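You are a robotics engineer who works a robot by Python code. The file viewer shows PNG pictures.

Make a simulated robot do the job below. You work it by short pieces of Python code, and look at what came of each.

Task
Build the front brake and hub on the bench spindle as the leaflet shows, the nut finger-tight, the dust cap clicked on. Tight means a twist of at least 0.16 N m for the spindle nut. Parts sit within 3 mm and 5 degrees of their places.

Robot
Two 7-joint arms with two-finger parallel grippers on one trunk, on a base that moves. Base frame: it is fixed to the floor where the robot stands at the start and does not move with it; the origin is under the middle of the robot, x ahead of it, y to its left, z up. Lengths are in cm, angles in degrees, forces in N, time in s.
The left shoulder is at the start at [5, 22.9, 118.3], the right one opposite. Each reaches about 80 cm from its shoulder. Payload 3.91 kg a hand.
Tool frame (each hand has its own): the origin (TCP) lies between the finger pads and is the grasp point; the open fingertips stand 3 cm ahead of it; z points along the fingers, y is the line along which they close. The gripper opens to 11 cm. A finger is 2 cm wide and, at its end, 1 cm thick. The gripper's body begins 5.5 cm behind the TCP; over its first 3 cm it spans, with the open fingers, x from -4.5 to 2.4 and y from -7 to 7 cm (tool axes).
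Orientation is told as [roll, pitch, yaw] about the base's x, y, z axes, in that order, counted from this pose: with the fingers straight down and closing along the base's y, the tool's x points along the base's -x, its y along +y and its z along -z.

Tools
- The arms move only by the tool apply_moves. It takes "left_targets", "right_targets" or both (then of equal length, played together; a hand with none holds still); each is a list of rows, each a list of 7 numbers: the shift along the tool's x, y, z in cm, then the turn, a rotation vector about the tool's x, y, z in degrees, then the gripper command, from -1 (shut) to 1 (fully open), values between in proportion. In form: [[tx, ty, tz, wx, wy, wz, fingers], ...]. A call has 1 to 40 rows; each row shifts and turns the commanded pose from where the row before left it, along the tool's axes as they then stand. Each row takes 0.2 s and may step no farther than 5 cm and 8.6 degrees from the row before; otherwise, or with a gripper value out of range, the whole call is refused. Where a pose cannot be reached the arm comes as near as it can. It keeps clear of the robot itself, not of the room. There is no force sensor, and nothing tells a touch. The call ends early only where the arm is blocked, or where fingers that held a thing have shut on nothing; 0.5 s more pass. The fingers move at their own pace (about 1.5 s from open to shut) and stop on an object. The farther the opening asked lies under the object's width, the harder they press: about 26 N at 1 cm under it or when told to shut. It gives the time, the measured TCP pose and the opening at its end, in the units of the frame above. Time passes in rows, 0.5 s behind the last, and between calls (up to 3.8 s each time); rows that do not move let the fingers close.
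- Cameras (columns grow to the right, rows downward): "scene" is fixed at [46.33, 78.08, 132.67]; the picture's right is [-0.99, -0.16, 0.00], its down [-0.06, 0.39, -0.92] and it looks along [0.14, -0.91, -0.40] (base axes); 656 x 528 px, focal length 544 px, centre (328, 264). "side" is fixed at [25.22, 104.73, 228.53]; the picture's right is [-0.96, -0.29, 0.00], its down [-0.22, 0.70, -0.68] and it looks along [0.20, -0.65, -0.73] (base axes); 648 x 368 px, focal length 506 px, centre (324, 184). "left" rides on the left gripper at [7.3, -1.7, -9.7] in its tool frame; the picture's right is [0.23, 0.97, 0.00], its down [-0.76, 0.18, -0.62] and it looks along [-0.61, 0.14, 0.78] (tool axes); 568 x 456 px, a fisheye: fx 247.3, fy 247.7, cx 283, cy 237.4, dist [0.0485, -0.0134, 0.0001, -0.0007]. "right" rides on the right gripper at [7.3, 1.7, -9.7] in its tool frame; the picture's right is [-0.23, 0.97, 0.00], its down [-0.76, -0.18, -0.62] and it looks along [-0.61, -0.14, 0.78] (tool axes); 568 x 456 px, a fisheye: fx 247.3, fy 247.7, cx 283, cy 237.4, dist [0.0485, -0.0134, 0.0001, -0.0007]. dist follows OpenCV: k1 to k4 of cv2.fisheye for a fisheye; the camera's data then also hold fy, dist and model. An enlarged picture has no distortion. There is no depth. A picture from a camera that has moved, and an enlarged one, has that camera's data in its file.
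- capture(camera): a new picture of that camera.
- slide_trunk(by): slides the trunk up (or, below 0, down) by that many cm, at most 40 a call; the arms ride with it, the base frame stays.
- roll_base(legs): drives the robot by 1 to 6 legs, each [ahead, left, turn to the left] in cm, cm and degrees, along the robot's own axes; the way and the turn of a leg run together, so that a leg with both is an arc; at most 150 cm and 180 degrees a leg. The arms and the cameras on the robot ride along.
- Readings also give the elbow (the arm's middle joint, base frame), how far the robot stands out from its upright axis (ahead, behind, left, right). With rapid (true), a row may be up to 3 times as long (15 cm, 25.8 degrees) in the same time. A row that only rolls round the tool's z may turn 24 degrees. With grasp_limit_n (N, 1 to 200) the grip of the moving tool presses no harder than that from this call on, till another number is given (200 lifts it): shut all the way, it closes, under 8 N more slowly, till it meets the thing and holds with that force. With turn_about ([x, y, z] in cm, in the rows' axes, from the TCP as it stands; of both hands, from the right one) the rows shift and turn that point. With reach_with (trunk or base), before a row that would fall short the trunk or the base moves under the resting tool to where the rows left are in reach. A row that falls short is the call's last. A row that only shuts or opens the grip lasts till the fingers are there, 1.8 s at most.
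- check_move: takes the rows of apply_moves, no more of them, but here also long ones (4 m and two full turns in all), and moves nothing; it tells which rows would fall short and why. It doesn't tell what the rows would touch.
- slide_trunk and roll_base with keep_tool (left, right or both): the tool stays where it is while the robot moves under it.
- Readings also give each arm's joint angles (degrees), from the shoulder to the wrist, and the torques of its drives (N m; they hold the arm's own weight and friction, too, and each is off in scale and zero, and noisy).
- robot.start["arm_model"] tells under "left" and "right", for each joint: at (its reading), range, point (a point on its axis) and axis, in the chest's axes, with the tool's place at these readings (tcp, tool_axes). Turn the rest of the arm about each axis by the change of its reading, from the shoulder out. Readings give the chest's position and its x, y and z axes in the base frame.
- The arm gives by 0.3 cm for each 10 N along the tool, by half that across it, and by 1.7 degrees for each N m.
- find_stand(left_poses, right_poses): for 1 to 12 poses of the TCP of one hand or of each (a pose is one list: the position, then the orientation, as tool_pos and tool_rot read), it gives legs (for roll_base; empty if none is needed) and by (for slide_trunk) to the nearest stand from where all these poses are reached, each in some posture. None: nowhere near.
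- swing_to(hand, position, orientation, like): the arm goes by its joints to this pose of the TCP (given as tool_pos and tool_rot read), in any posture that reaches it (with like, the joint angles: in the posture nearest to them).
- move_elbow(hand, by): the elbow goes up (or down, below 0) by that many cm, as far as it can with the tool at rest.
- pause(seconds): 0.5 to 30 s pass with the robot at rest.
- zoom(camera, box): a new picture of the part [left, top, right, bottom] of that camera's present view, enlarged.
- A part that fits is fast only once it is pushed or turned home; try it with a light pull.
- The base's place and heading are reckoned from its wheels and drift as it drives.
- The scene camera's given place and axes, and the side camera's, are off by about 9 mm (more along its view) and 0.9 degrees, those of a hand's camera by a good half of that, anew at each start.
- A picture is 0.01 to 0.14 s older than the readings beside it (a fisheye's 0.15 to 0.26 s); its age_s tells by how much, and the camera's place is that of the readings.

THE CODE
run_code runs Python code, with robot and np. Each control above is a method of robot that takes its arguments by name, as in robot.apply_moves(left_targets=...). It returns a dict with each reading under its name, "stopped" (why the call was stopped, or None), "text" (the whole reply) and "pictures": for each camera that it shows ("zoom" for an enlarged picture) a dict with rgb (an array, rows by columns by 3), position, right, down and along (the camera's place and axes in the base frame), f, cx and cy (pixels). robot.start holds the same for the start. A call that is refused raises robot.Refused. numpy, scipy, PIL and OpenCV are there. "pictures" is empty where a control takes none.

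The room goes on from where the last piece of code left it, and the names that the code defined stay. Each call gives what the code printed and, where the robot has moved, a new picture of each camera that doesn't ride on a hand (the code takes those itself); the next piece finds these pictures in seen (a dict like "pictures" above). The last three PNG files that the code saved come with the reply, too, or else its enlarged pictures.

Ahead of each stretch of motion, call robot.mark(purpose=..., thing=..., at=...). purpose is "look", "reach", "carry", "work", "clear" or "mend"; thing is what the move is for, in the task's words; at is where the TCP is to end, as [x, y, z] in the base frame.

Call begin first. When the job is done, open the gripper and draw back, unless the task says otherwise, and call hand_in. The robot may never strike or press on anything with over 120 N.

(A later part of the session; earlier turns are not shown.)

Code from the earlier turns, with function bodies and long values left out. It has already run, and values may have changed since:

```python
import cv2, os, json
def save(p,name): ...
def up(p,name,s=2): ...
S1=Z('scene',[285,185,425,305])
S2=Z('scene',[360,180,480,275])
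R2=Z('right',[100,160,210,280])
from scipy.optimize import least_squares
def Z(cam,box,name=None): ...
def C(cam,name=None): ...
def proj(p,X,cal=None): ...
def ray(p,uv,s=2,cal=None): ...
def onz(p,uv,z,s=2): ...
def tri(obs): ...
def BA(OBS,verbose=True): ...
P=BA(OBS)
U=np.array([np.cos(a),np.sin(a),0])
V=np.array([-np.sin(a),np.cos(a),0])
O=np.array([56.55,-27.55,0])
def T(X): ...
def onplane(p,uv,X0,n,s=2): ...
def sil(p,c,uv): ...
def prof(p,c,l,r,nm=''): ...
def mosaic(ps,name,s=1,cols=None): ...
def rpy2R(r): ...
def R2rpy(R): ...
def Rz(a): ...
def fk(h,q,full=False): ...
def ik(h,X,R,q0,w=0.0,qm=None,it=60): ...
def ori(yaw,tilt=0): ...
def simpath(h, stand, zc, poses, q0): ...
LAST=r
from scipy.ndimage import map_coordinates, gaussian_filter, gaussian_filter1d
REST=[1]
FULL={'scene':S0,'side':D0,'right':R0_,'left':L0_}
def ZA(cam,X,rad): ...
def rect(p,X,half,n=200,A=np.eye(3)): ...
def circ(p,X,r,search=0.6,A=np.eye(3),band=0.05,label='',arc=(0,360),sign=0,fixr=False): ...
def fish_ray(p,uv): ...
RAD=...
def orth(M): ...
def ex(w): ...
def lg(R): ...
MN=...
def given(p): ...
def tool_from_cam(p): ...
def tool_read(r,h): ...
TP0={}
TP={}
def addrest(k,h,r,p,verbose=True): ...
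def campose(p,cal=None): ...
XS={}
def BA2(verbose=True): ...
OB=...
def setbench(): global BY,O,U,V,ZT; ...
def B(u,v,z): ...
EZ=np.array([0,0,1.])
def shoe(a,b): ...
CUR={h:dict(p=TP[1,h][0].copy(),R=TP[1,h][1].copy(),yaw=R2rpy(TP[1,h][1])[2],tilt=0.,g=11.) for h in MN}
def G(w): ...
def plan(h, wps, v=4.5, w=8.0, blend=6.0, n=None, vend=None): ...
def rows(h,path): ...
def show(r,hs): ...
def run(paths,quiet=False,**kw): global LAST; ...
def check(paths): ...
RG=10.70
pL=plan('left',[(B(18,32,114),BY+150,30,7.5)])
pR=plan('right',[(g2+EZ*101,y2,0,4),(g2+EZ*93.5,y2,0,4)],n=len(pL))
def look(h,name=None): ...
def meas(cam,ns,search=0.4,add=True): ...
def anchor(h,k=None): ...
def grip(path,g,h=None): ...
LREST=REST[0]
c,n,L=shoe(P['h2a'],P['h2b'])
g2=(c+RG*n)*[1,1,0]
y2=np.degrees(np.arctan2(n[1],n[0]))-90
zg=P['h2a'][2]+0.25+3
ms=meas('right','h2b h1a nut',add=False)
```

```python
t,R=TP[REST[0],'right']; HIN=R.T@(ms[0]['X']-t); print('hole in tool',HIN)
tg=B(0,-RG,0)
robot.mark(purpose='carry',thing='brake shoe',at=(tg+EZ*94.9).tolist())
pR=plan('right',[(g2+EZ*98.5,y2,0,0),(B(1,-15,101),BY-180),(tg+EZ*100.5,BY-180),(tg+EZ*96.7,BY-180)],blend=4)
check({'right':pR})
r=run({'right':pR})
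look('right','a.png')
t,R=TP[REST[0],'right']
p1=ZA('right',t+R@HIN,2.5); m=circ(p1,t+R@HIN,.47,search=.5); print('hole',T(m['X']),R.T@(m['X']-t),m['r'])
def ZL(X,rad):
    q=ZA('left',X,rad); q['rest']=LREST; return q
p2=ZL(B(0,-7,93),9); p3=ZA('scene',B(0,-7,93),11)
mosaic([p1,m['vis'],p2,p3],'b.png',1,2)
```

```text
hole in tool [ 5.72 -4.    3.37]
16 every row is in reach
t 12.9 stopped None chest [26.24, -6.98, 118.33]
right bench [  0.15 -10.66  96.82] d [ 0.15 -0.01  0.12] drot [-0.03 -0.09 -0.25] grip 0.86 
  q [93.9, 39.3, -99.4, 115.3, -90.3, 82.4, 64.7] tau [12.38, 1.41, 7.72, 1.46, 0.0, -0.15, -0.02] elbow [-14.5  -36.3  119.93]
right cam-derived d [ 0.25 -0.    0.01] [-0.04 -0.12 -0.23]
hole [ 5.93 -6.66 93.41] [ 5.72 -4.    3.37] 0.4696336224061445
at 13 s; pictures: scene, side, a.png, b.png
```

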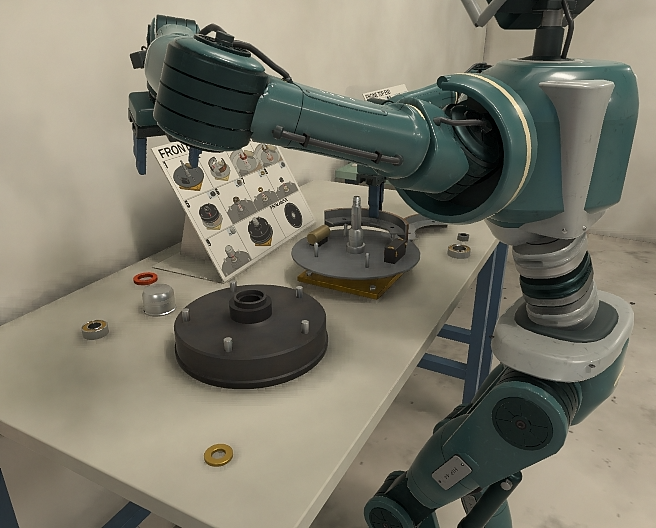

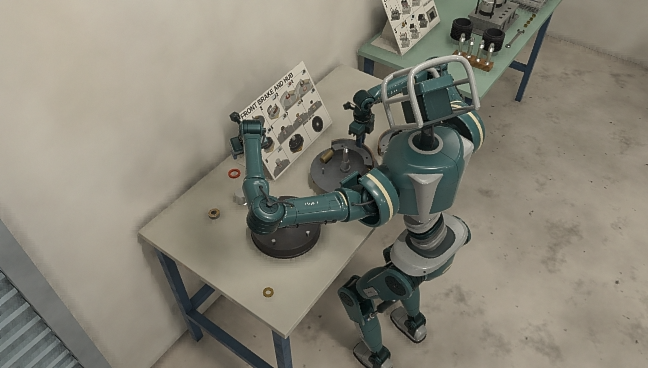

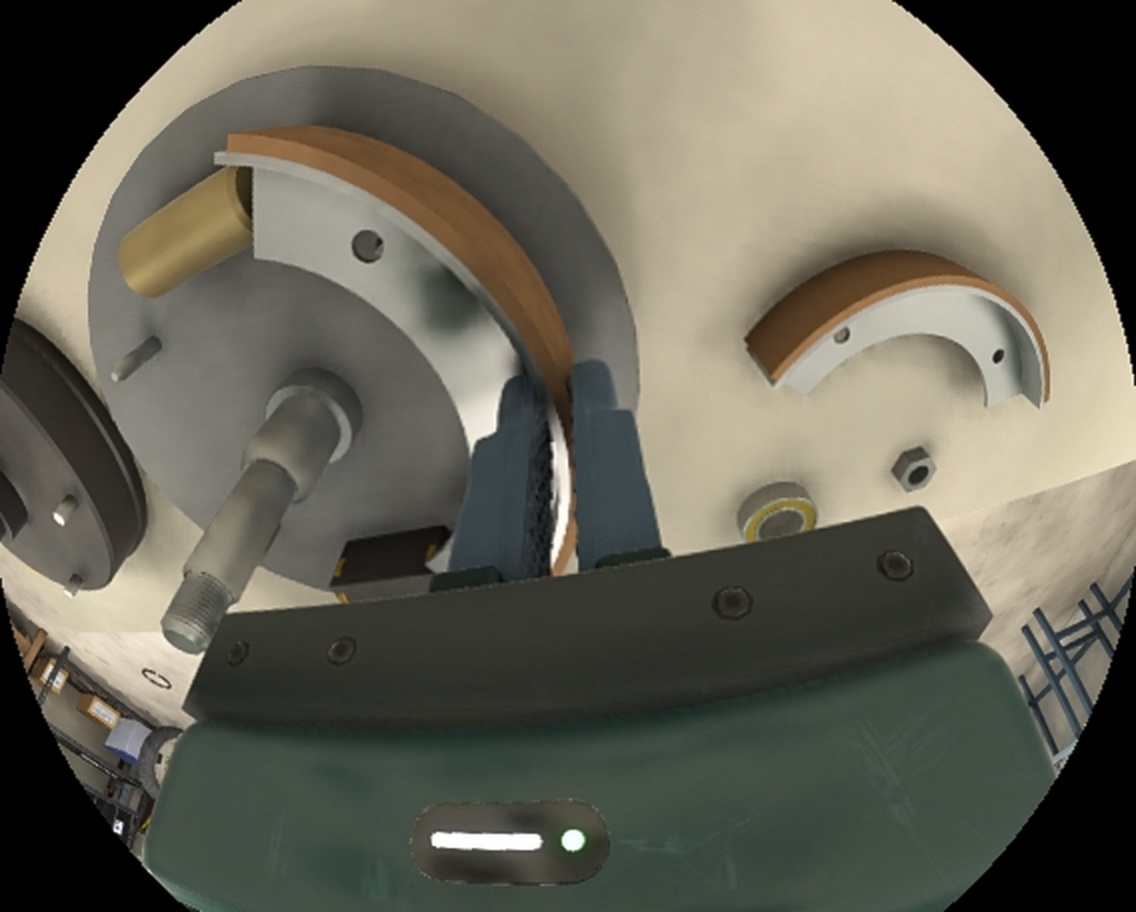

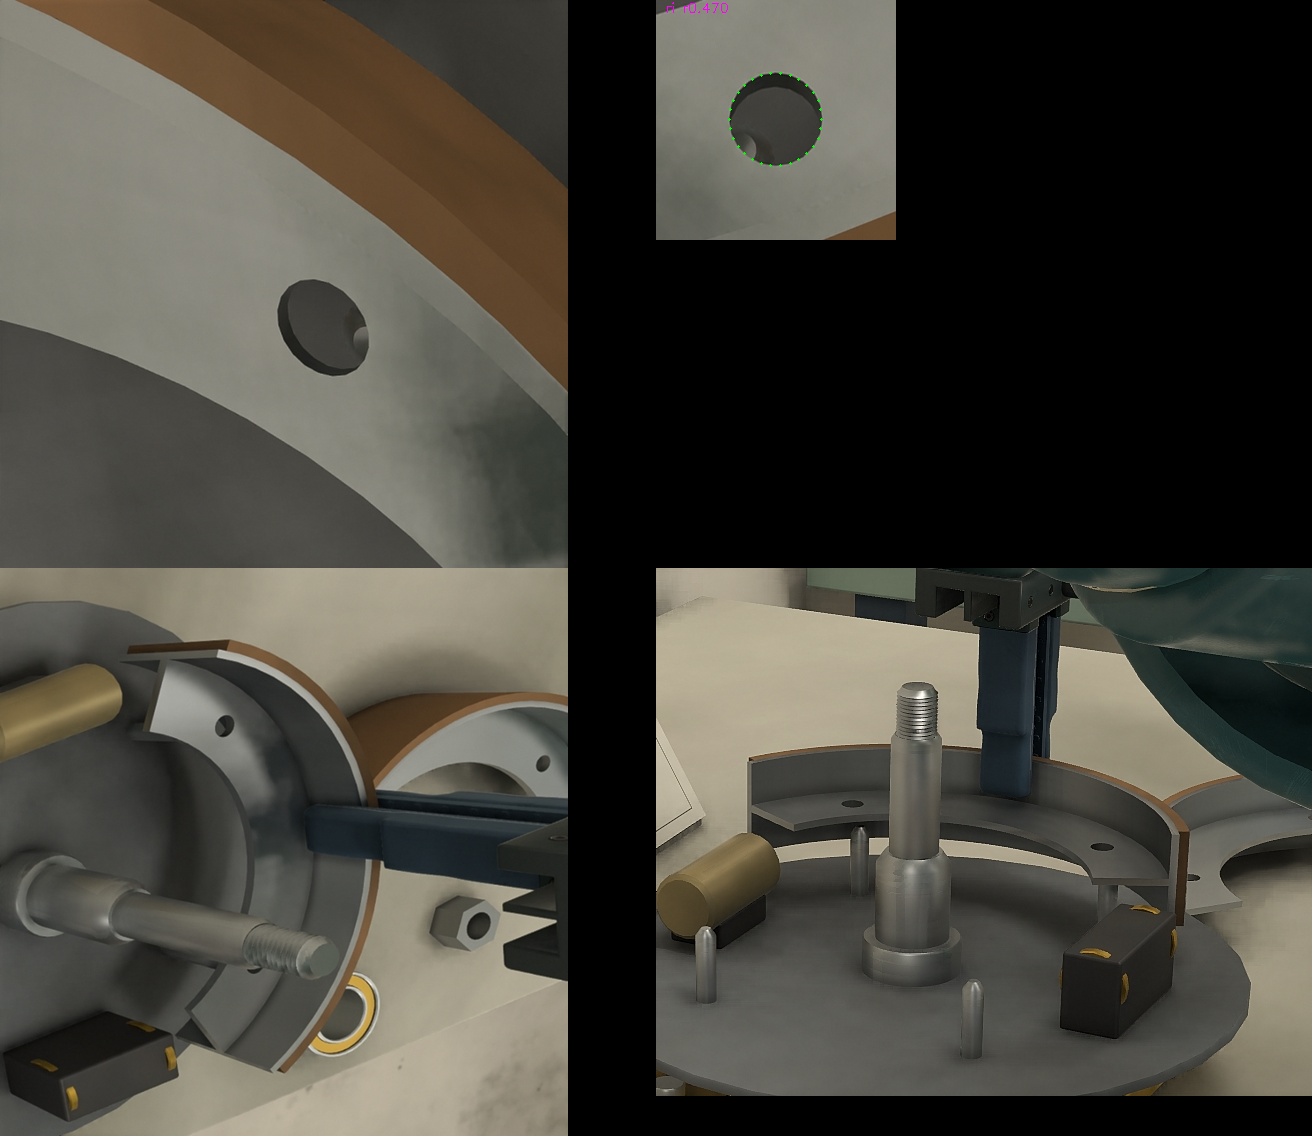

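```python
ms=meas('right','pB top h1a h1b nut s2')
BA2(False); setbench(); print(ZT,XS['right'],XS[REST[0],'right'])
t,R=TP[REST[0],'right']; print('tool',T(t),R2rpy(R)-[0,0,BY],t-CUR['right']['p'])
m=circ(p1,t+R@HIN,.47,search=.3); print('hole',T(m['X']))
Hb=t+R@(HIN-[11.29,0,0]); ma=circ(p3,m['X'],.47,search=.3,band=.08); mb=circ(p3,Hb,.47,search=.3,band=.08); mc=circ(p2,m['X'],.47,search=.3)
print('scene',T(ma['X']),T(mb['X']),'pred',T(Hb),'left',T(mc['X']))
print('tri',T(tri([(p1,m['uv']),(p3,ma['uv'])])),T(P['pA']))
mosaic([x['vis'] for x in ms+[ma,mb,mc]],'a.png',1,5)
```

```text
right pB [-0.08  0.06  0.  ] 0.191
right top [-0.06  0.02  0.  ] 0.593
right h1a [-0.09  0.07  0.  ] 0.469
right h1b [-0.07  0.08  0.  ] 0.471
right nut [-0.1   0.07  0.  ] 0.83
right s2 [-0.08 -0.02  0.  ] 0.533
84.14580703040583 [ 0.01  0.08  0.04 -0.65  0.43  0.27] [ 0.03 -0.04  0.    0.01 -0.02  0.  ]
tool [  0.27 -10.69  96.77] [ -0.01   0.13 179.76] [ 0.24 -0.05  0.07]
hole [ 6.02 -6.69 93.41]
scene [ 6.   -6.72 93.41] [-5.32 -6.71 93.39] pred [-5.28 -6.66 93.39] left [ 5.91 -6.77 93.41]
tri [ 6.01 -6.71 93.42] [ 5.65 -6.73 92.47]
at 13 s; pictures: a.png
```

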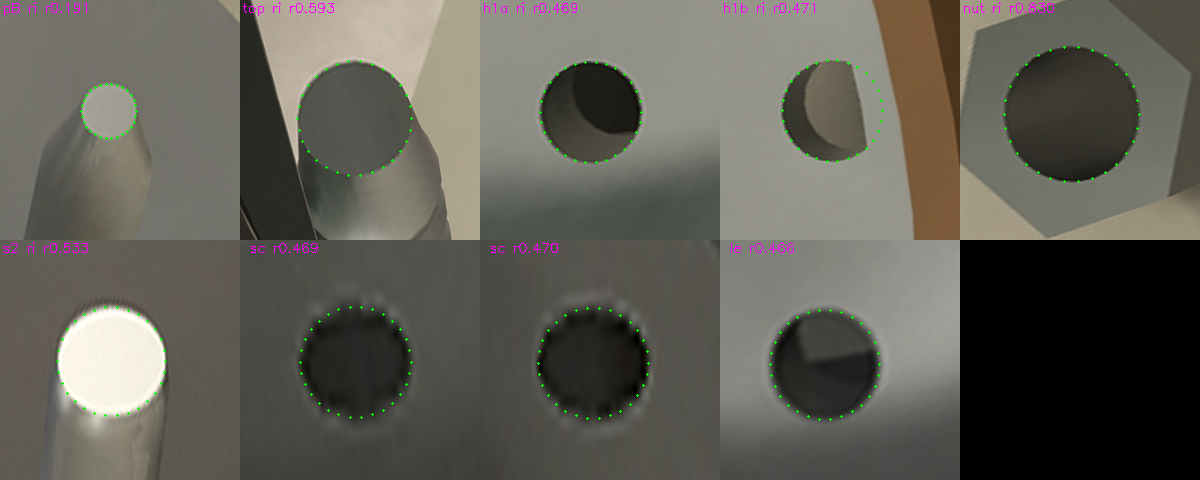

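```python
def steps(h,ds,g=None,dyaw=None):
    c=dict(CUR[h]); out=[]
    for i,d in enumerate(ds):
        c=dict(c,p=c['p']+np.asarray(d,float))
        if dyaw is not None and i<len(dyaw): c['yaw']+=dyaw[i]; c['R']=Rz(dyaw[i])@c['R']
        if g is not None: c['g']=g
        out.append(c)
    return out
d=-0.35*U-0.03*V
pR=steps('right',[d*.7-EZ*.15,d*.3-EZ*.25,-EZ*.3,-EZ*.4,-EZ*.4,-EZ*.3],dyaw=[0.12])
robot.mark(purpose='carry',thing='brake shoe',at=pR[-1]['p'].tolist())
r=run({'right':pR}); look('right')
t,R=TP[REST[0],'right']
p1=ZA('right',t+R@HIN,2.5); m=circ(p1,t+R@HIN,.47,search=.5); print('hole',T(m['X']),R.T@(m['X']-t),m['r'])
p2=ZL(B(0,-7,93),9); p3=ZA('scene',B(0,-7,93),11)
mosaic([p1,m['vis'],p2,p3],'b.png',1,2)
```

```text
t 14.5 stopped None chest [26.23, -6.98, 118.33]
right bench [ -0.1  -10.74  95.13] d [ 0.22 -0.07  0.23] drot [ 0.09 -0.03 -0.37] grip 0.86 
  q [92.0, 39.5, -100.6, 115.7, -92.6, 80.9, 65.3] tau [11.12, 0.3, 6.83, 2.19, 0.08, -0.31, 0.01] elbow [-14.3  -36.9  118.98]
right cam-derived d [ 0.15 -0.11  0.2 ] [ 0.22  0.04 -0.35]
hole [ 5.62 -6.78 91.75] [ 5.73 -4.02  3.37] 0.47474292246328287
at 14 s; pictures: scene, side, b.png
```

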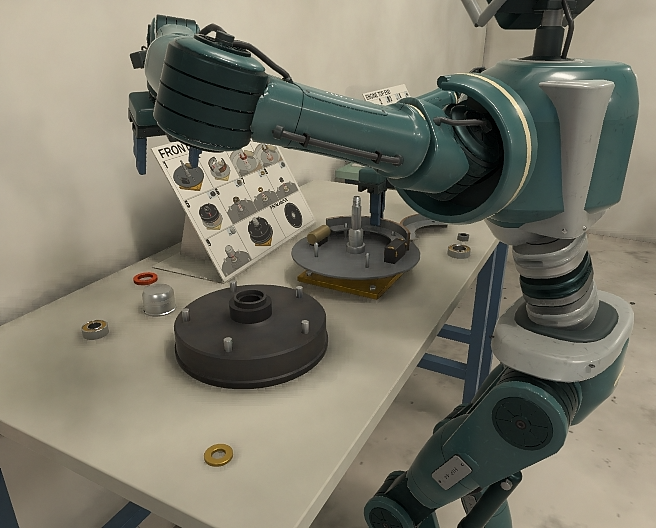

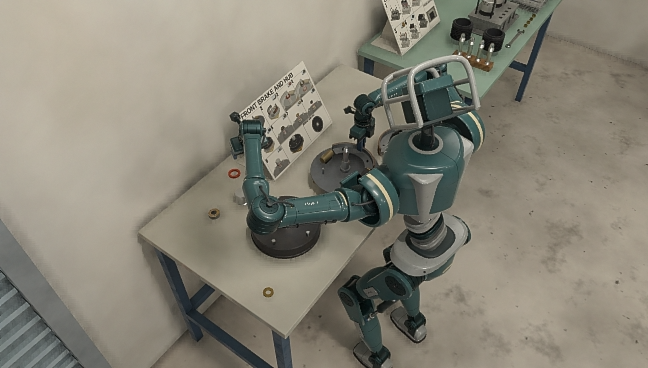

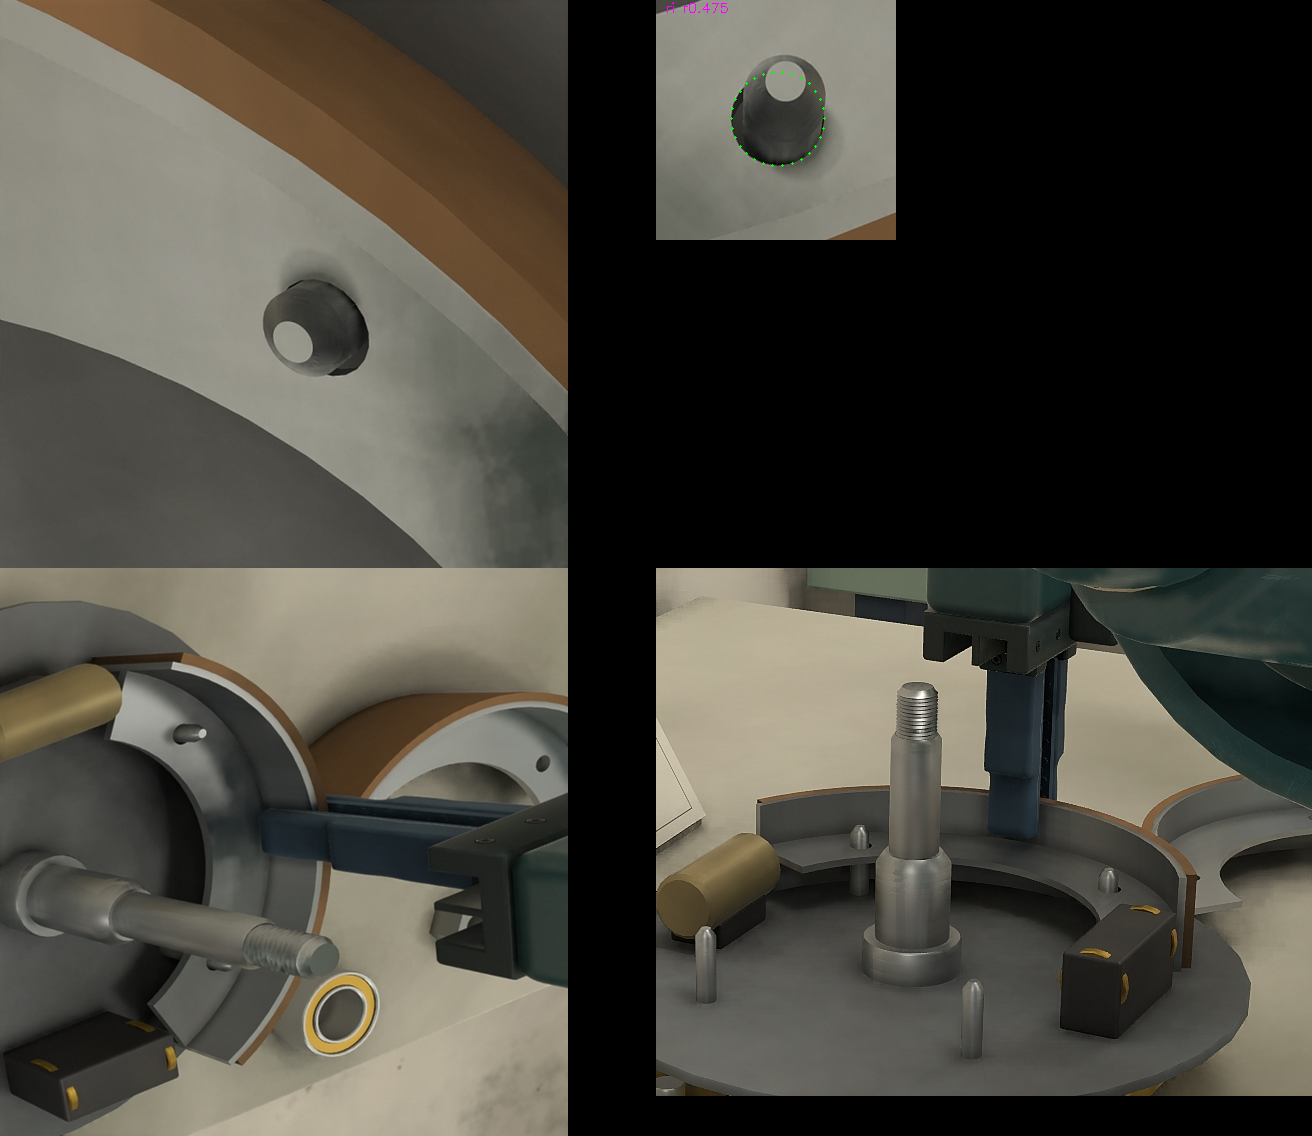

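```python
def draw(p,Xs,col=(0,255,0),s=2,rad=2):
    im=p['_v'] if '_v' in p else cv2.resize(p['rgb'],None,fx=s,fy=s,interpolation=cv2.INTER_CUBIC)
    for uv in proj(p,np.array(Xs))*s: cv2.circle(im,(int(uv[0]*16-8),int(uv[1]*16-8)),rad*16,col,-1,cv2.LINE_AA,4)
    p['_v']=im; return im
def ring(X,r,n=36,A=np.eye(3)): a=np.linspace(0,2*np.pi,n,endpoint=False); return np.asarray(X)+r*(np.cos(a)[:,None]*A[:,0]+np.sin(a)[:,None]*A[:,1])
p3=ZA('scene',B(-5,-7,91.5),5); up(p3,'a.png')
for nm,l,r in [('top',(645,102),(697,102)),('thr',(637,117),(706,117)),('threnD',(636,180),(705,180)),('sh',(627,192),(712,192)),('sh end',(625,383),(709,383)),('big',(602,405),(727,405)),('collar',(581,525),(745,525)),('plate',(580,577),(744,577))]: prof(S1,O,l,r,nm)
prof(S1,P['pD'],(744,721),(780,721),'pin base')
print(T(tri([(S2,(969,371)),(R2,(322,519))])),T(tri([(S2,(954,531)),(R2,(396,451))])),P['h1a'])
```

```text
top dia 1.19 off 0.01 z 101.17
thr dia 1.57 off -0.01 z 100.82
threnD dia 1.58 off -0.02 z 99.32
sh dia 1.95 off 0.00 z 99.03
sh end dia 1.96 off -0.04 z 94.37
big dia 2.93 off 0.01 z 93.83
collar dia 3.88 off -0.02 z 90.81
plate dia 3.90 off -0.02 z 89.48
pin base dia 0.80 off 0.00 z 89.53
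[ -8.97 -37.57  88.14] [ -8.95 -37.54  84.14] [ 40.82 -58.24  86.25]
at 14 s; pictures: a.png
```

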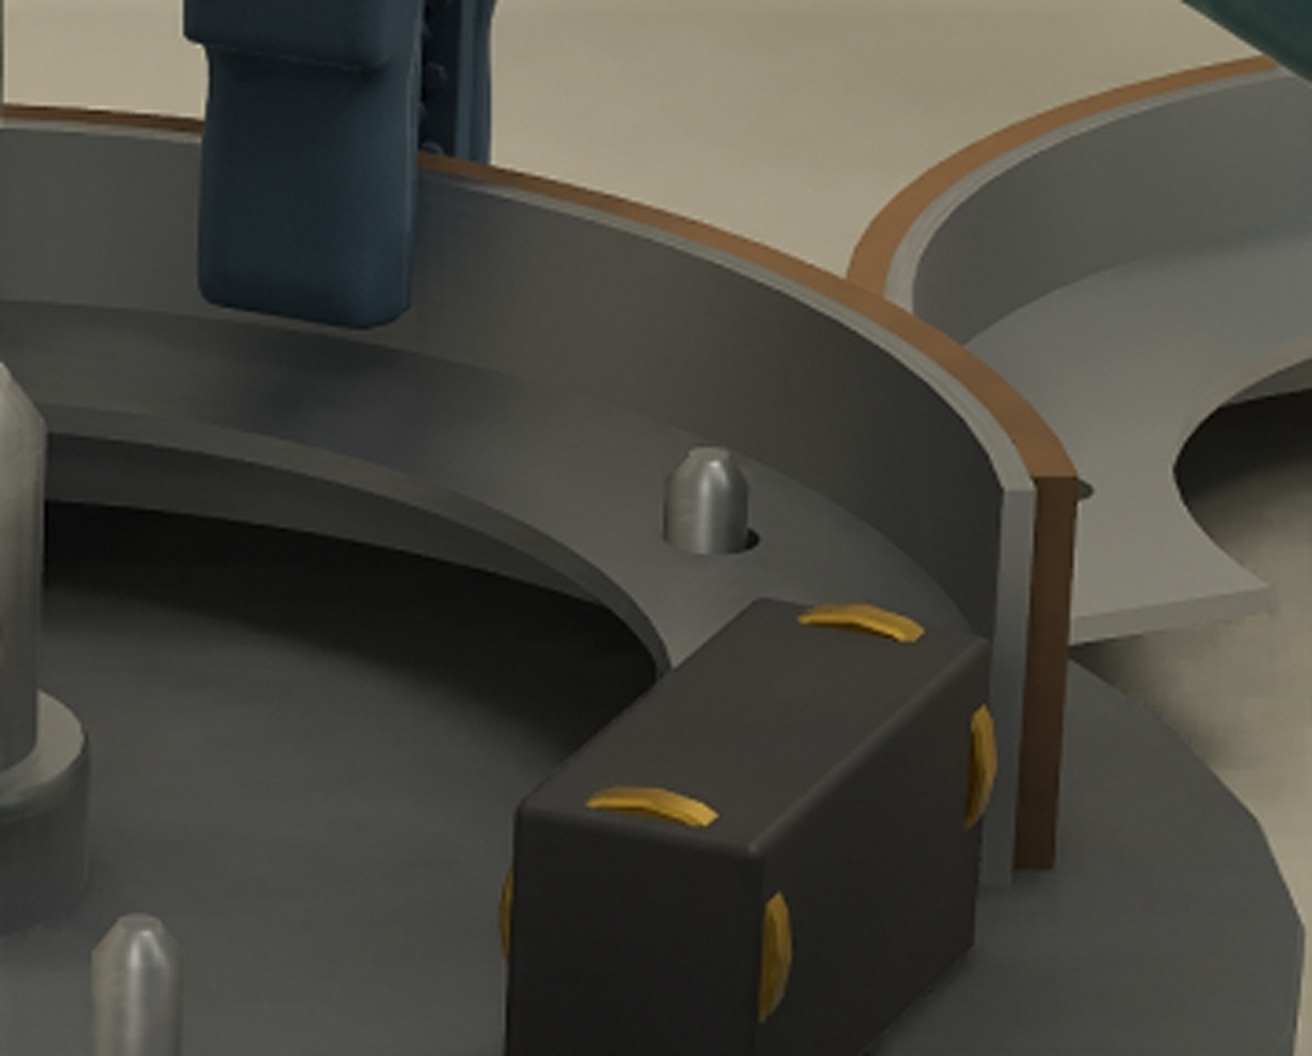

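```python
CUR['right']['p']=CUR['right']['p']+[0.15,-0.07,0.08]; CUR['right']['R']=ex([-0.03,-0.06,-0.22])@CUR['right']['R']
c,n,L=shoe(P['h1a'],P['h1b']); g1=(c+RG*n)*[1,1,0]; y1=np.degrees(np.arctan2(n[1],n[0]))-90; zg=P['h1a'][2]+3.28
robot.mark(purpose='clear',thing='brake shoe',at=CUR['right']['p'].tolist())
run({'right':grip([],3.2,'right')},quiet=True)
robot.mark(purpose='reach',thing='second brake shoe',at=(g1+EZ*zg).tolist())
p0=CUR['right']['p']
pR=plan('right',[(p0+EZ*5,None),(g1+EZ*98,y1,0,3.2),(g1+EZ*zg,y1,0,3.0)],blend=4,v=4)
r=run({'right':grip(pR,0)})
look('right','a.png')
ms=meas('right','h1b',add=False); t,R=TP[REST[0],'right']; HIN=R.T@(ms[0]['X']-t); print('hole in tool',HIN)
mosaic([ms[0]['vis'],ZA('scene',B(0,-7,93),11)],'b.png')
```

```text
t 19.1 stopped None chest [26.23, -7.08, 118.49]
right bench [ -0.76 -29.8   89.53] d [0.1  0.09 0.  ] drot [-0.05 -0.08  0.  ] grip 0.86 
  q [86.6, 64.6, -104.3, 107.2, -96.9, 73.7, -44.1] tau [9.29, 1.33, 6.54, 1.84, -0.06, -0.19, 0.03] elbow [-26.2  -43.98 117.21]
right cam-derived d [-0.05  0.15  0.01] [-0.04 -0.12  0.01]
right h1b [0.16 0.03 0.  ] 0.47
hole in tool [ 5.63 -3.82  3.28]
at 19 s; pictures: scene, side, a.png, b.png
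```

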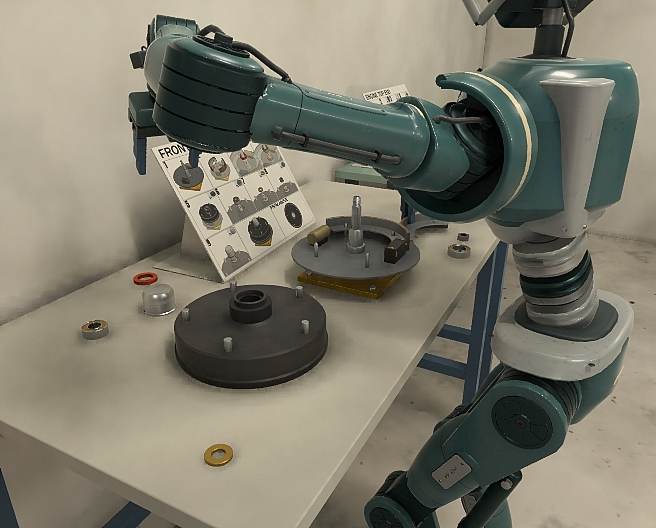

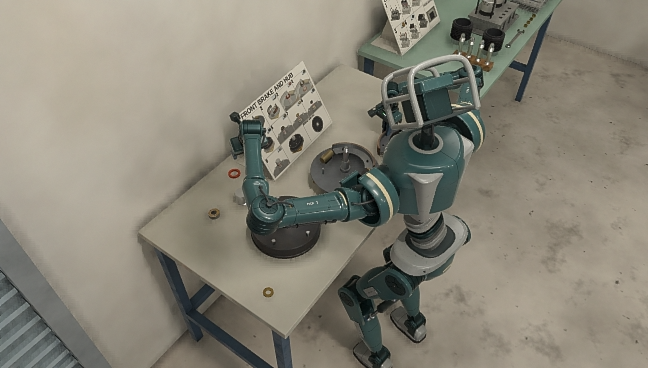

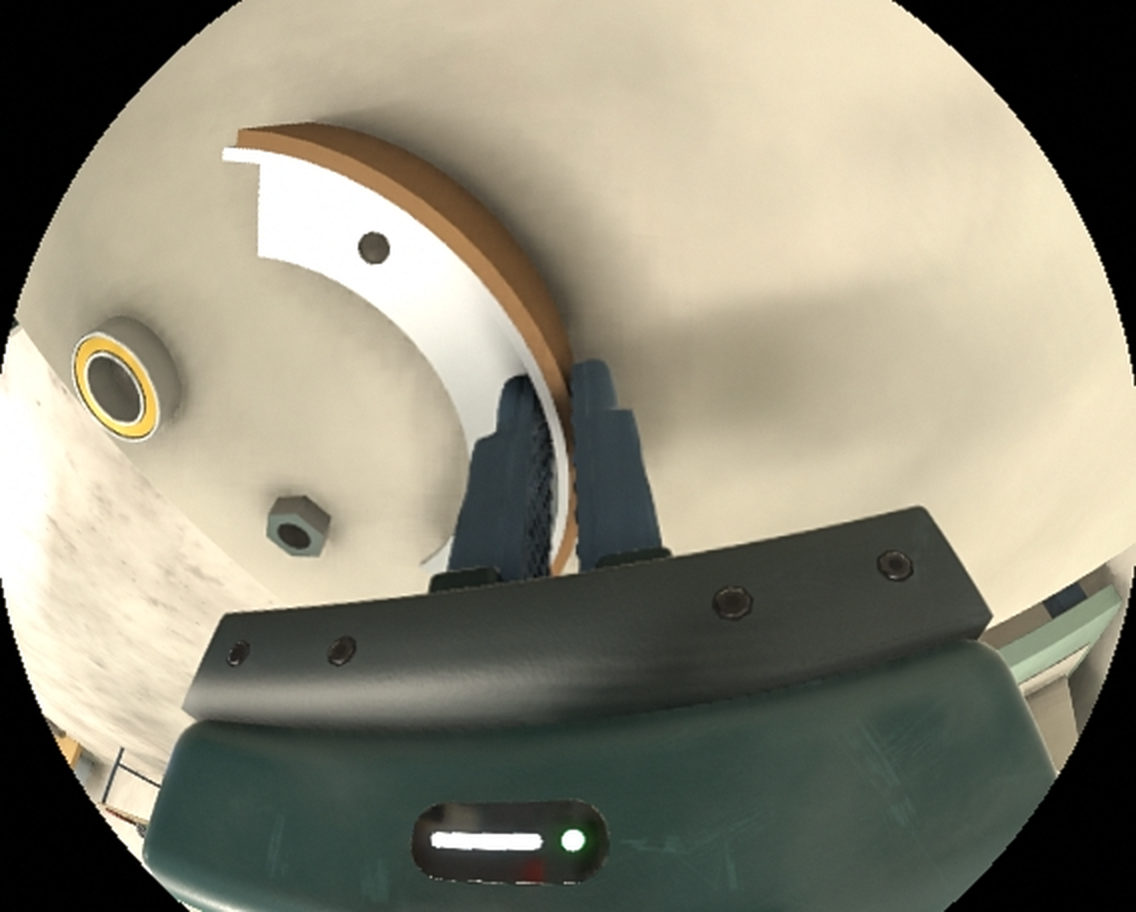

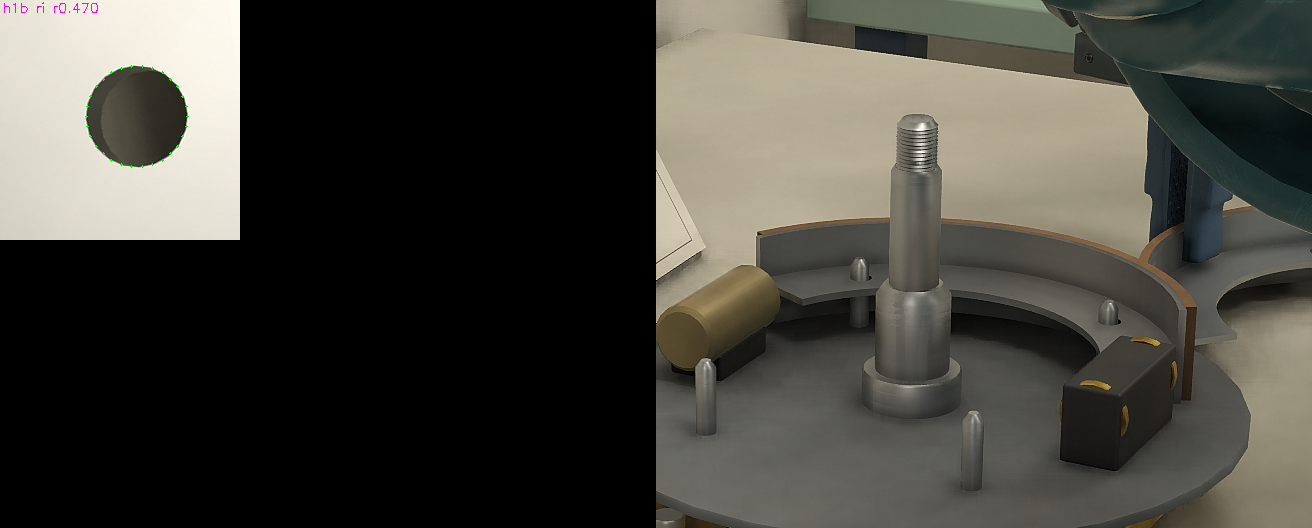

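```python
def edgefit(pics,curves,pose,dofs,iters=3,search=(10,6,4),prior=None):
    # curves: list of (N,3) polylines in the part's frame (or a function of pose and picture); pose=(t,R) in the base frame
    t,R=pose; x=np.zeros(6); dofs=list(dofs)
    def ps(x): return t+R@x[:3],R@ex(x[3:])
    for it in range(iters):
        data=[]
        for p in pics:
            f=gaussian_filter(p['rgb'].astype(float),(1,1,0)); H,W=f.shape[:2]; tt,RR=ps(x)
            for cv in (curves(tt,RR,p) if callable(curves) else curves):
                uv=proj(p,tt+cv@RR.T); tg=np.gradient(uv,axis=0); tg/=np.linalg.norm(tg,axis=1)[:,None]; nn=tg[:,::-1]*[1,-1]
                k=search[min(it,len(search)-1)]; d=np.arange(-k,k+.01,.25); S=uv[:,None]+d[None,:,None]*nn[:,None]
                v=np.stack([map_coordinates(f[...,c],[S[...,1]-.5,S[...,0]-.5],order=1) for c in range(3)],-1)
                g=np.linalg.norm(gaussian_filter1d(v,2.5,axis=1,order=1),axis=-1)*4; j=(g*(1-0.3*np.abs(d)/k)).argmax(1)
                ok=(g.max(1)>2)&(j>1)&(j<len(d)-2)&(uv[:,0]>k+2)&(uv[:,0]<W-k-2)&(uv[:,1]>k+2)&(uv[:,1]<H-k-2)
                if ok.any(): data.append((p,cv[ok],(uv+d[j][:,None]*nn)[ok],nn[ok]))
        def res(y):
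            z=np.zeros(6); z[dofs]=y; tt,RR=ps(z)
            return np.concatenate([((proj(p,tt+c@RR.T)-e)*n).sum(1) for p,c,e,n in data]+([y/np.asarray(prior)] if prior is not None else []))
        s=least_squares(res,x[dofs],loss='soft_l1' if it==0 else 'cauchy',f_scale=0.7); x[dofs]=s.x
    tt,RR=ps(x); print('edgefit',x,'n',len(s.fun),'med',round(np.median(np.abs(s.fun)),2))
    for p in pics:
        p.pop('_v',None); draw(p,np.concatenate([tt+cv@RR.T for cv in (curves(tt,RR,p) if callable(curves) else curves)]),s=1,rad=1)
    return tt,RR
def arc(r,z,a0,a1,n=30,c=(0,0)): a=np.radians(np.linspace(a0,a1,n)); return np.stack([c[0]+r*np.cos(a),c[1]+r*np.sin(a),z+0*a],1)
SH=[arc(11.1,4,12,61),arc(10.36,4,12,63),arc(7.38,2.11,-15,63),arc(.47,2.11,0,350,24,(6.73,5.65))]
ps_=[ZA('right',P['h1b'],5),ZA('right',g1+EZ*87-n*2,4)]
ts,Rs=edgefit(ps_,SH,(c*[1,1,0]+EZ*ZT,Rz(y1+90)),[0,1,2,5],search=(12,6,4))
t,R=TP[REST[0],'right']; INH=(R.T@(ts-t),R.T@Rs); print(INH, lg(INH[1]@(ori(-90).T).T))
mosaic([p['_v'] for p in ps_],'a.png')
Rg=Rz(BY+90)@INH[1].T; tg=B(0,0,89.5)-Rg@INH[0]; yg=R2rpy(Rg)[2]; print(T(tg),yg-BY)
pR=plan('right',[(g1+EZ*99,y1),(B(0,-10,109.5),BY-50),(tg*[1,1,0]+EZ*109.5,yg),(tg+EZ*1.8,yg)],blend=5)
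check({'right':pR}); print(np.array([np.r_[T(q['p']),q['yaw']-BY] for q in pR]))
```

```text
edgefit [ 0.03  0.31  0.13  0.    0.   -1.61] n 119 med 0.19
(array([  0.19, -10.64,   5.24]), array([[-0.03,  1.  ,  0.  ],
       [ 1.  ,  0.03,  0.  ],
       [ 0.  ,  0.  , -1.  ]])) [ 0.11 -0.02  1.62]
[-0.1  10.63 94.76] 1.6176163941104846
19 every row is in reach
[[  -0.83  -29.93   90.97 -103.35]
 [  -0.83  -29.93   94.2  -103.35]
 [  -0.78  -28.76   98.48 -100.24]
 [  -0.66  -25.85  101.14  -92.43]
 [  -0.53  -22.86  102.72  -84.43]
 [  -0.41  -19.87  104.3   -76.44]
 [  -0.29  -16.89  105.87  -68.44]
 [  -0.16  -13.9   107.43  -60.45]
 [  -0.07  -10.87  108.64  -52.45]
 [  -0.03   -7.76  109.32  -44.46]
 [  -0.03   -4.59  109.5   -36.46]
 [  -0.04   -1.4   109.5   -28.47]
 [  -0.06    1.8   109.5   -20.48]
 [  -0.08    4.99  109.5   -12.48]
 [  -0.09    8.19  109.04   -4.49]
 [  -0.1    10.54  105.73    1.39]
 [  -0.1    10.63  101.23    1.62]
 [  -0.1    10.63   98.      1.62]
 [  -0.1    10.63   96.56    1.62]]
at 19 s; pictures: scene, side, a.png
```

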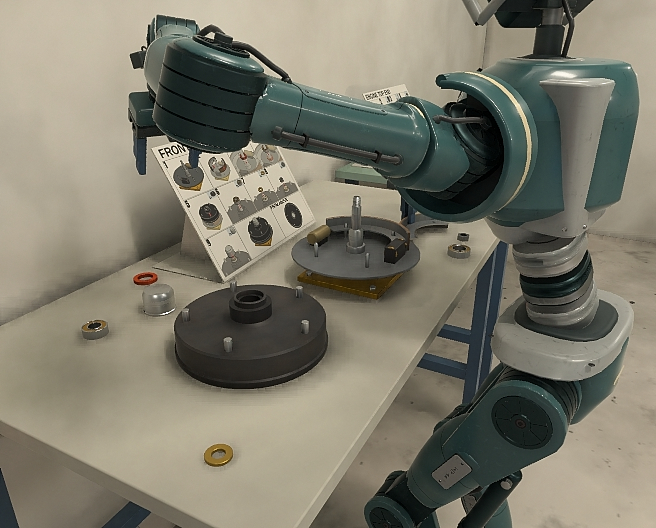

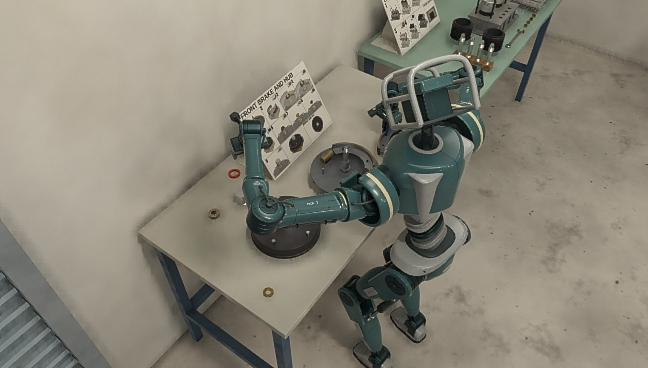

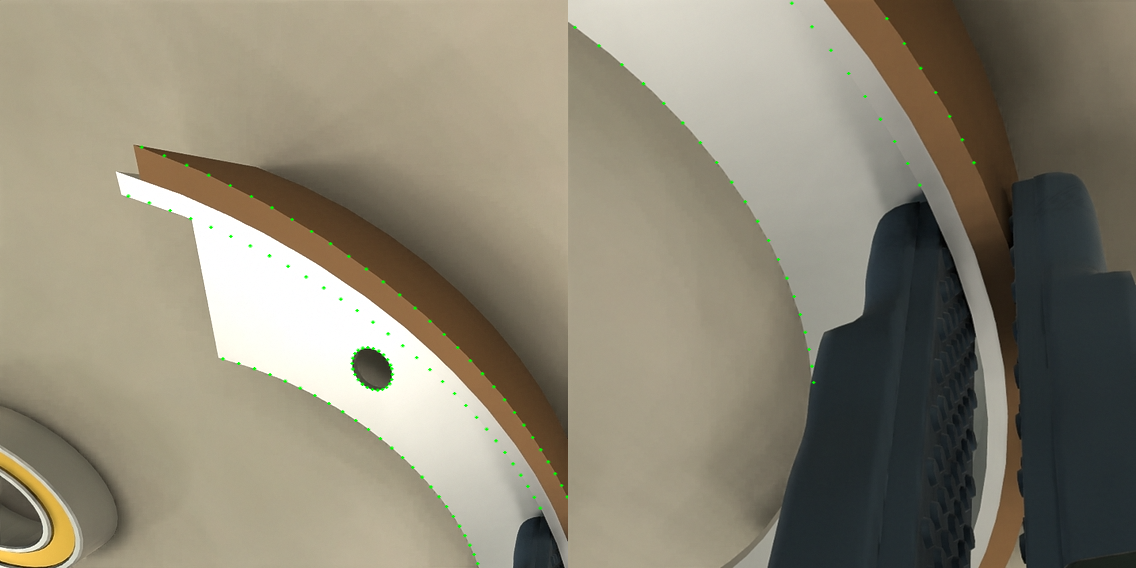

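```python
pR=plan('right',[(g1+EZ*99,y1),(B(0,-10,109.3),BY-50),(tg*[1,1,0]+EZ*109.3,yg),(tg+EZ*1.9,yg)],blend=5,v=4)
robot.mark(purpose='carry',thing='second brake shoe',at=tg.tolist())
r=run({'right':pR}); look('right','a.png')
def pnp(h,ms,verbose=True):
    k=(REST[0],h); t,R=TP0[k]
    def res(x):
        TP[k]=(t+x[:3],ex(x[3:])@R)
        return np.concatenate([x/np.array([.07]*3+[.06]*3)]+[(proj(m['p'],P[m['n']])*2-m['uv'])/3 for m in ms])
    s=least_squares(res,np.zeros(6),loss='soft_l1',f_scale=2); e=res(s.x)
    if verbose: print('pnp',s.x,'res',e[6:],'| true-cmd',TP[k][0]-CUR[h]['p'],lg(TP[k][1]@CUR[h]['R'].T))
    return TP[k]
ms=meas('right','pC top s2 s3 bin',add=False); t,R=pnp('right',ms)
ts,Rs=t+R@INH[0],R@INH[1]
ps_=[ZA('right',ts+Rs@[6.7,5.6,2],5),ZA('right',ts+Rs@[8.7,0,3],4)]
ts,Rs=edgefit(ps_,SH,(ts,Rs),[0,1,2,5]); print(T(ts),lg(Rs)-[0,0,BY],T(ts+Rs@[6.73,5.65,2.11]),T(ts+Rs@[6.73,-5.65,2.11]))
p2=ZL(B(0,7,93),9); p3=ZA('scene',B(0,7,93),12)
for p in (p2,p3): draw(p,ts+np.concatenate([arc(11.1,4,-62,62),arc(11.1,0,-62,62),arc(7.38,2.11,-64,64)])@Rs.T,s=1,rad=1)
mosaic([p['_v'] for p in ps_+[p2,p3]],'b.png',1,2); mosaic([m['vis'] for m in ms],'c.png')
```

```text
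time: 20.5
left_tool_pos: [84.73, -2.88, 114.05]
left_tool_rot: [0.1, 30.0, 131.6]
left_grip_width: 7.4
left_joint angles: [136.7, 69.2, -122.8, 107.8, -80.4, 67.5, 17.5]
left_joint torques: [9.84, -8.27, 6.35, -2.42, -0.18, -0.69, 0.04]
left_elbow: [64.0, 30.13, 126.31]
right_tool_pos: [48.57, -51.34, 101.47]
right_tool_rot: [0.2, -0.3, -110.0]
right_grip_width: 0.0
right_joint angles: [101.1, 62.2, -99.0, 113.8, -85.3, 88.8, -48.5]
right_joint torques: [8.79, 0.0, 6.74, 0.61, -0.13, -0.27, -0.06]
right_elbow: [19.83, -60.25, 120.94]
right joints allow a turn about the tool's z of: [220.0, -120.0]
trunk travel left (down, up): [-40.1, 10.2]
robot x, y, heading: [25.93, -6.89, -29.6]
stands out: [52.5, 29.5, 58.1, 55.9]
chest position: [26.16, -6.96, 118.13]
chest axes: [[0.8689, -0.4949, 0.0], [0.4949, 0.8689, 0.0004], [-0.0002, -0.0003, 1.0]]
stopped in row 5 (right hand): the held thing left the tool; the commanded pose is now the measured one
t 20.5 stopped stopped in row 5 (right hand): the held thing left the tool; the commanded pose is now the measured one chest [26.16, -6.96, 118.13]
right bench [ -0.83 -25.5  101.47] d [-12.12 -34.05   4.81] drot [ -0.2   -0.35 -93.17] grip 0.0 
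  q [101.1, 62.2, -99.0, 113.8, -85.3, 88.8, -48.5] tau [8.79, 0.0, 6.74, 0.61, -0.13, -0.27, -0.06] elbow [-25.27 -43.05 120.94]
Traceback (most recent call last):
  File "code28", line 3, in <module>
    r=run({'right':pR}); look('right','a.png')
  File "code18", line 54, in run
    if r['stopped']: print(r['text']); show(r,paths); raise RuntimeError('stopped')
                                                      ^^^^^^^^^^^^^^^^^^^^^^^^^^^^^
RuntimeError: stopped
at 21 s; pictures: scene, side
```

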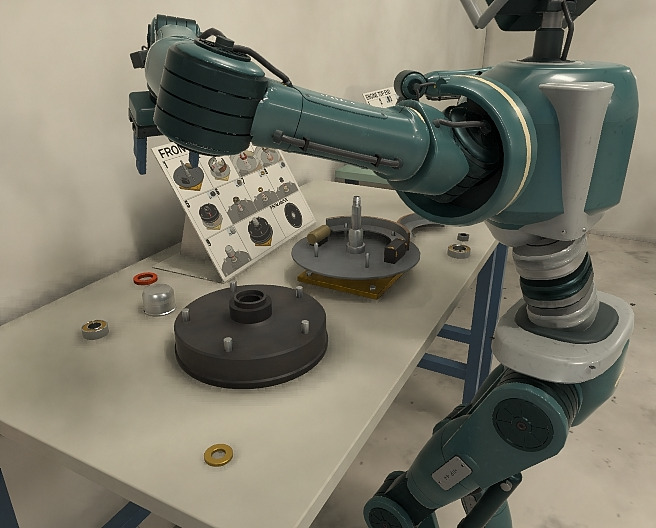

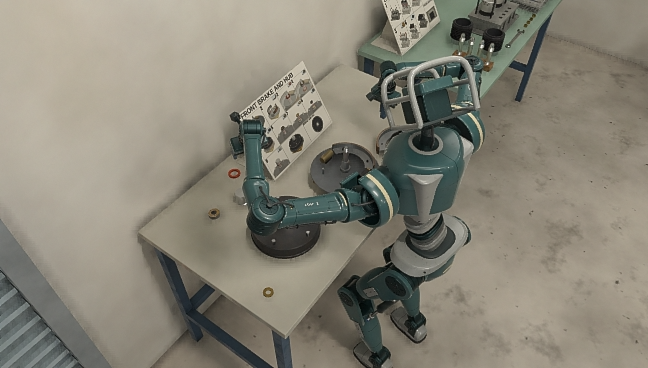

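```python
look('right','a.png'); anchor('right'); CUR['right']['yaw']=R2rpy(CUR['right']['R'])[2]; CUR['right']['g']=0
look('left'); LREST=REST[0]
p1=ZA('right',g1+EZ*86-n*3,11); p2=ZA('left',g1+EZ*86-n*3,10); p3=ZA('scene',g1+EZ*86-n*3,14); p4=ZA('side',g1+EZ*86-n*3,14)
mosaic([p1,p2,p3,p4],'b.png',1,2)
```

```text
right cam-derived d [-12.11 -34.09   4.71] [ -0.12  -0.26 -93.12]
left cam-derived d [-0.11 -0.12  0.07] [-0.01 -0.07 -0.1 ]
at 21 s; pictures: a.png, b.png
```

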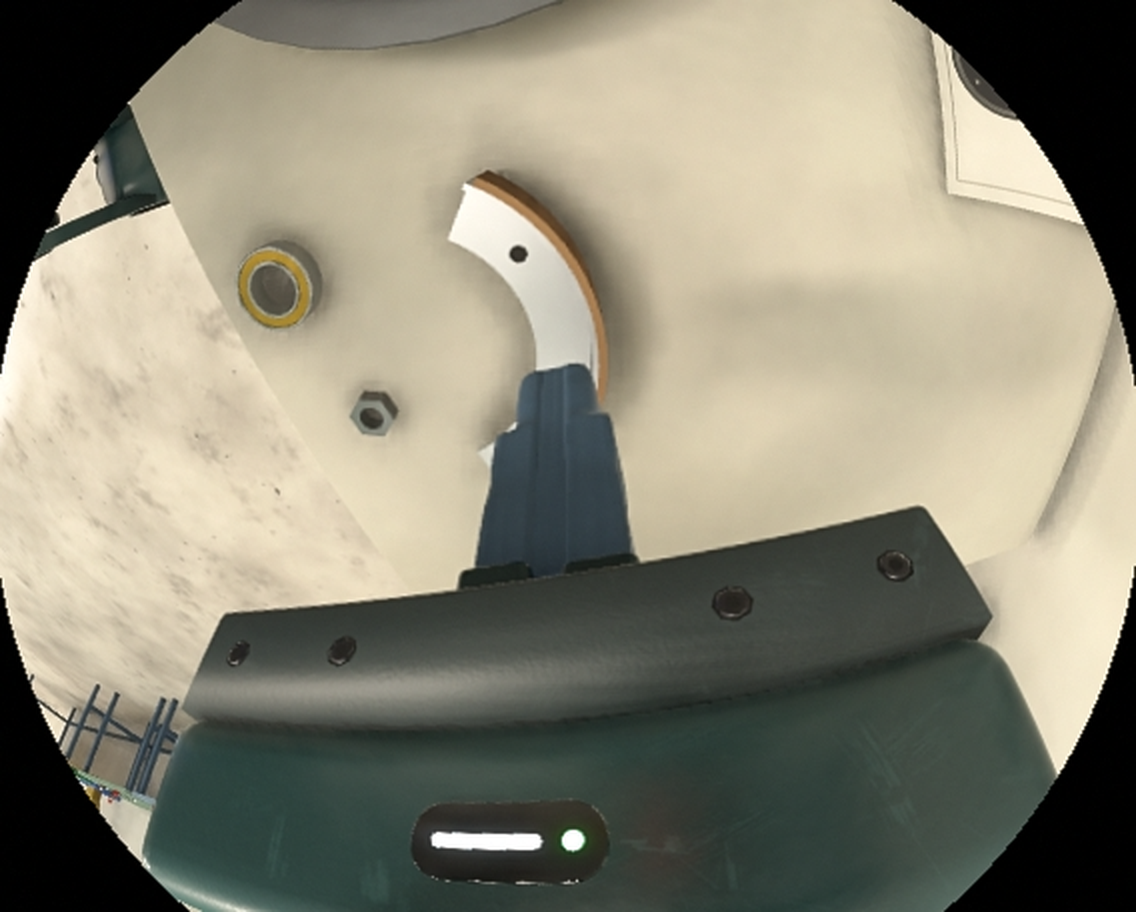

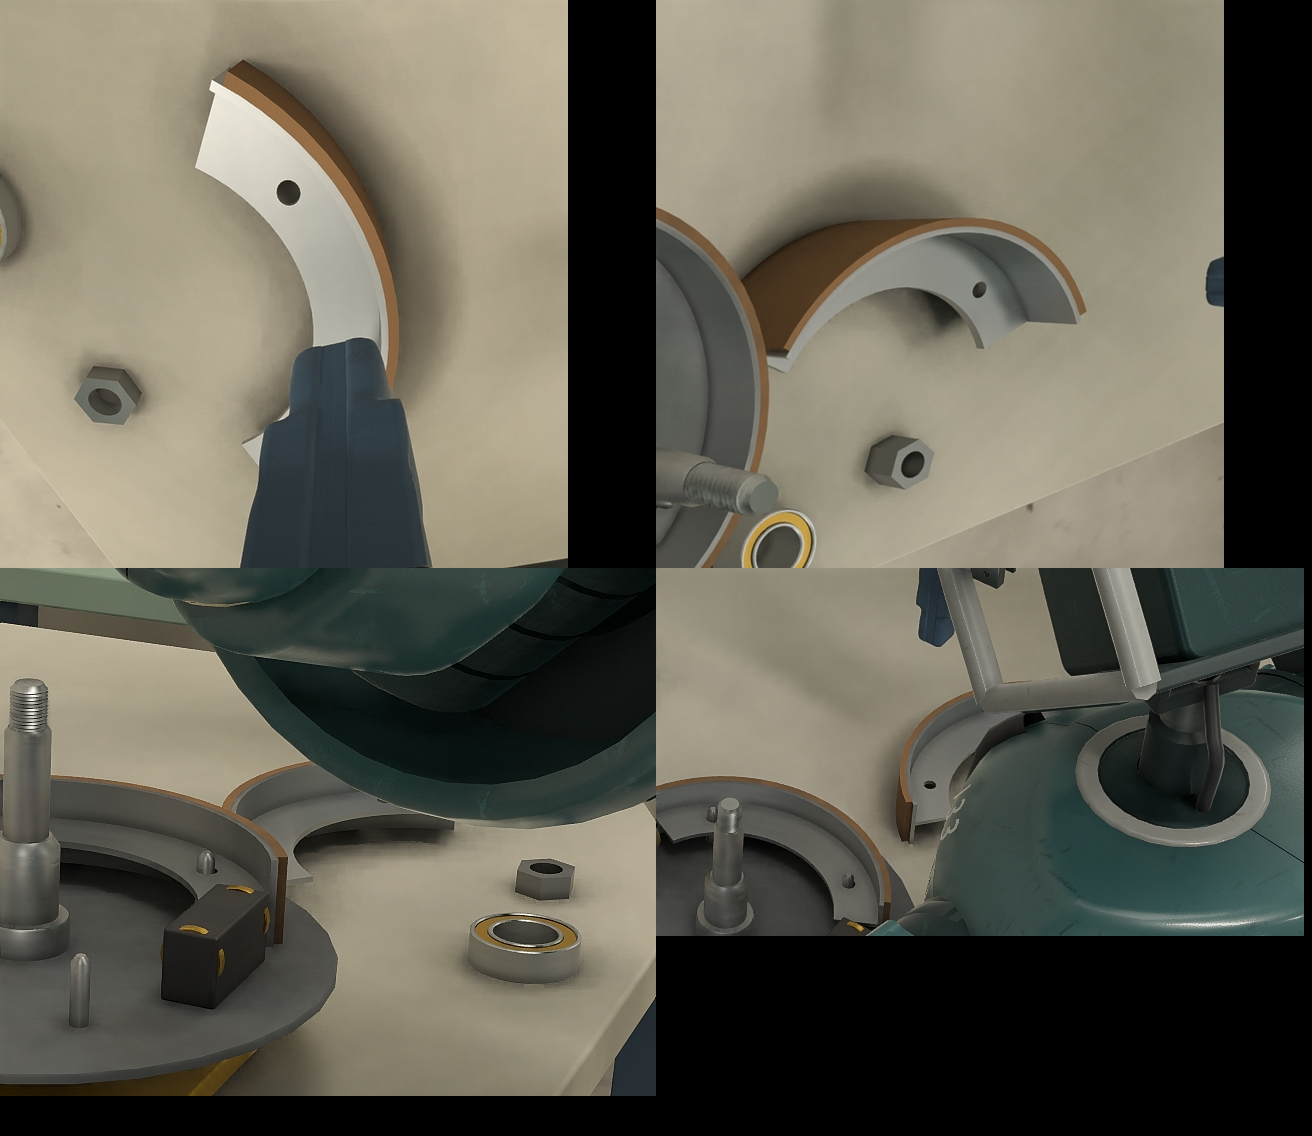

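```python
ms=meas('right','nut bin',add=False); t,R=pnp('right',ms); anchor('right')
hb=onz(p1,(2*288,2*192),ZT+2.11); ha=onz(p2,(2*(979-656),2*289),ZT+2.11); print(T(ha),T(hb),T(P['h1a']),T(P['h1b']))
c,n,L=shoe(ha,hb); print(L)
SH2=[arc(11.1,4,0,61),arc(7.38,2.11,0,63),arc(.47,2.11,0,350,24,(6.73,5.65)),np.linspace(arc(7.5,2.11,63.7,64)[0],arc(10,2.11,63.7,64)[0],8)]
ts,Rs=edgefit([p1],SH2,(c*[1,1,0]+EZ*ZT,Rz(np.degrees(np.arctan2(n[1],n[0])))),[0,1,2,5]); print(T(ts),lg(Rs)[2]-BY)
draw(p2,ts+np.concatenate([arc(11.1,4,-62,62),arc(11.1,0,-62,62),arc(7.38,2.11,-64,64)])@Rs.T,s=1,rad=1)
pf=ZA('right',t+R@[0,0,1.5],3)
draw(pf,[t+R@[x,0,z] for x in(-1,1) for z in (3,2,1,0)],s=1)
mosaic([p1['_v'],p2['_v'],pf['_v']],'a.png')
```

```text
right nut [ 0.01 -0.06  0.  ] 0.825
right bin [-0.06 -0.06  0.  ] 1.538
Traceback (most recent call last):
  File "code30", line 1, in <module>
    ms=meas('right','nut bin',add=False); t,R=pnp('right',ms); anchor('right')
                                              ^^^
NameError: name 'pnp' is not defined
at 21 s; pictures: 165_zoom.png, 166_zoom.png
```

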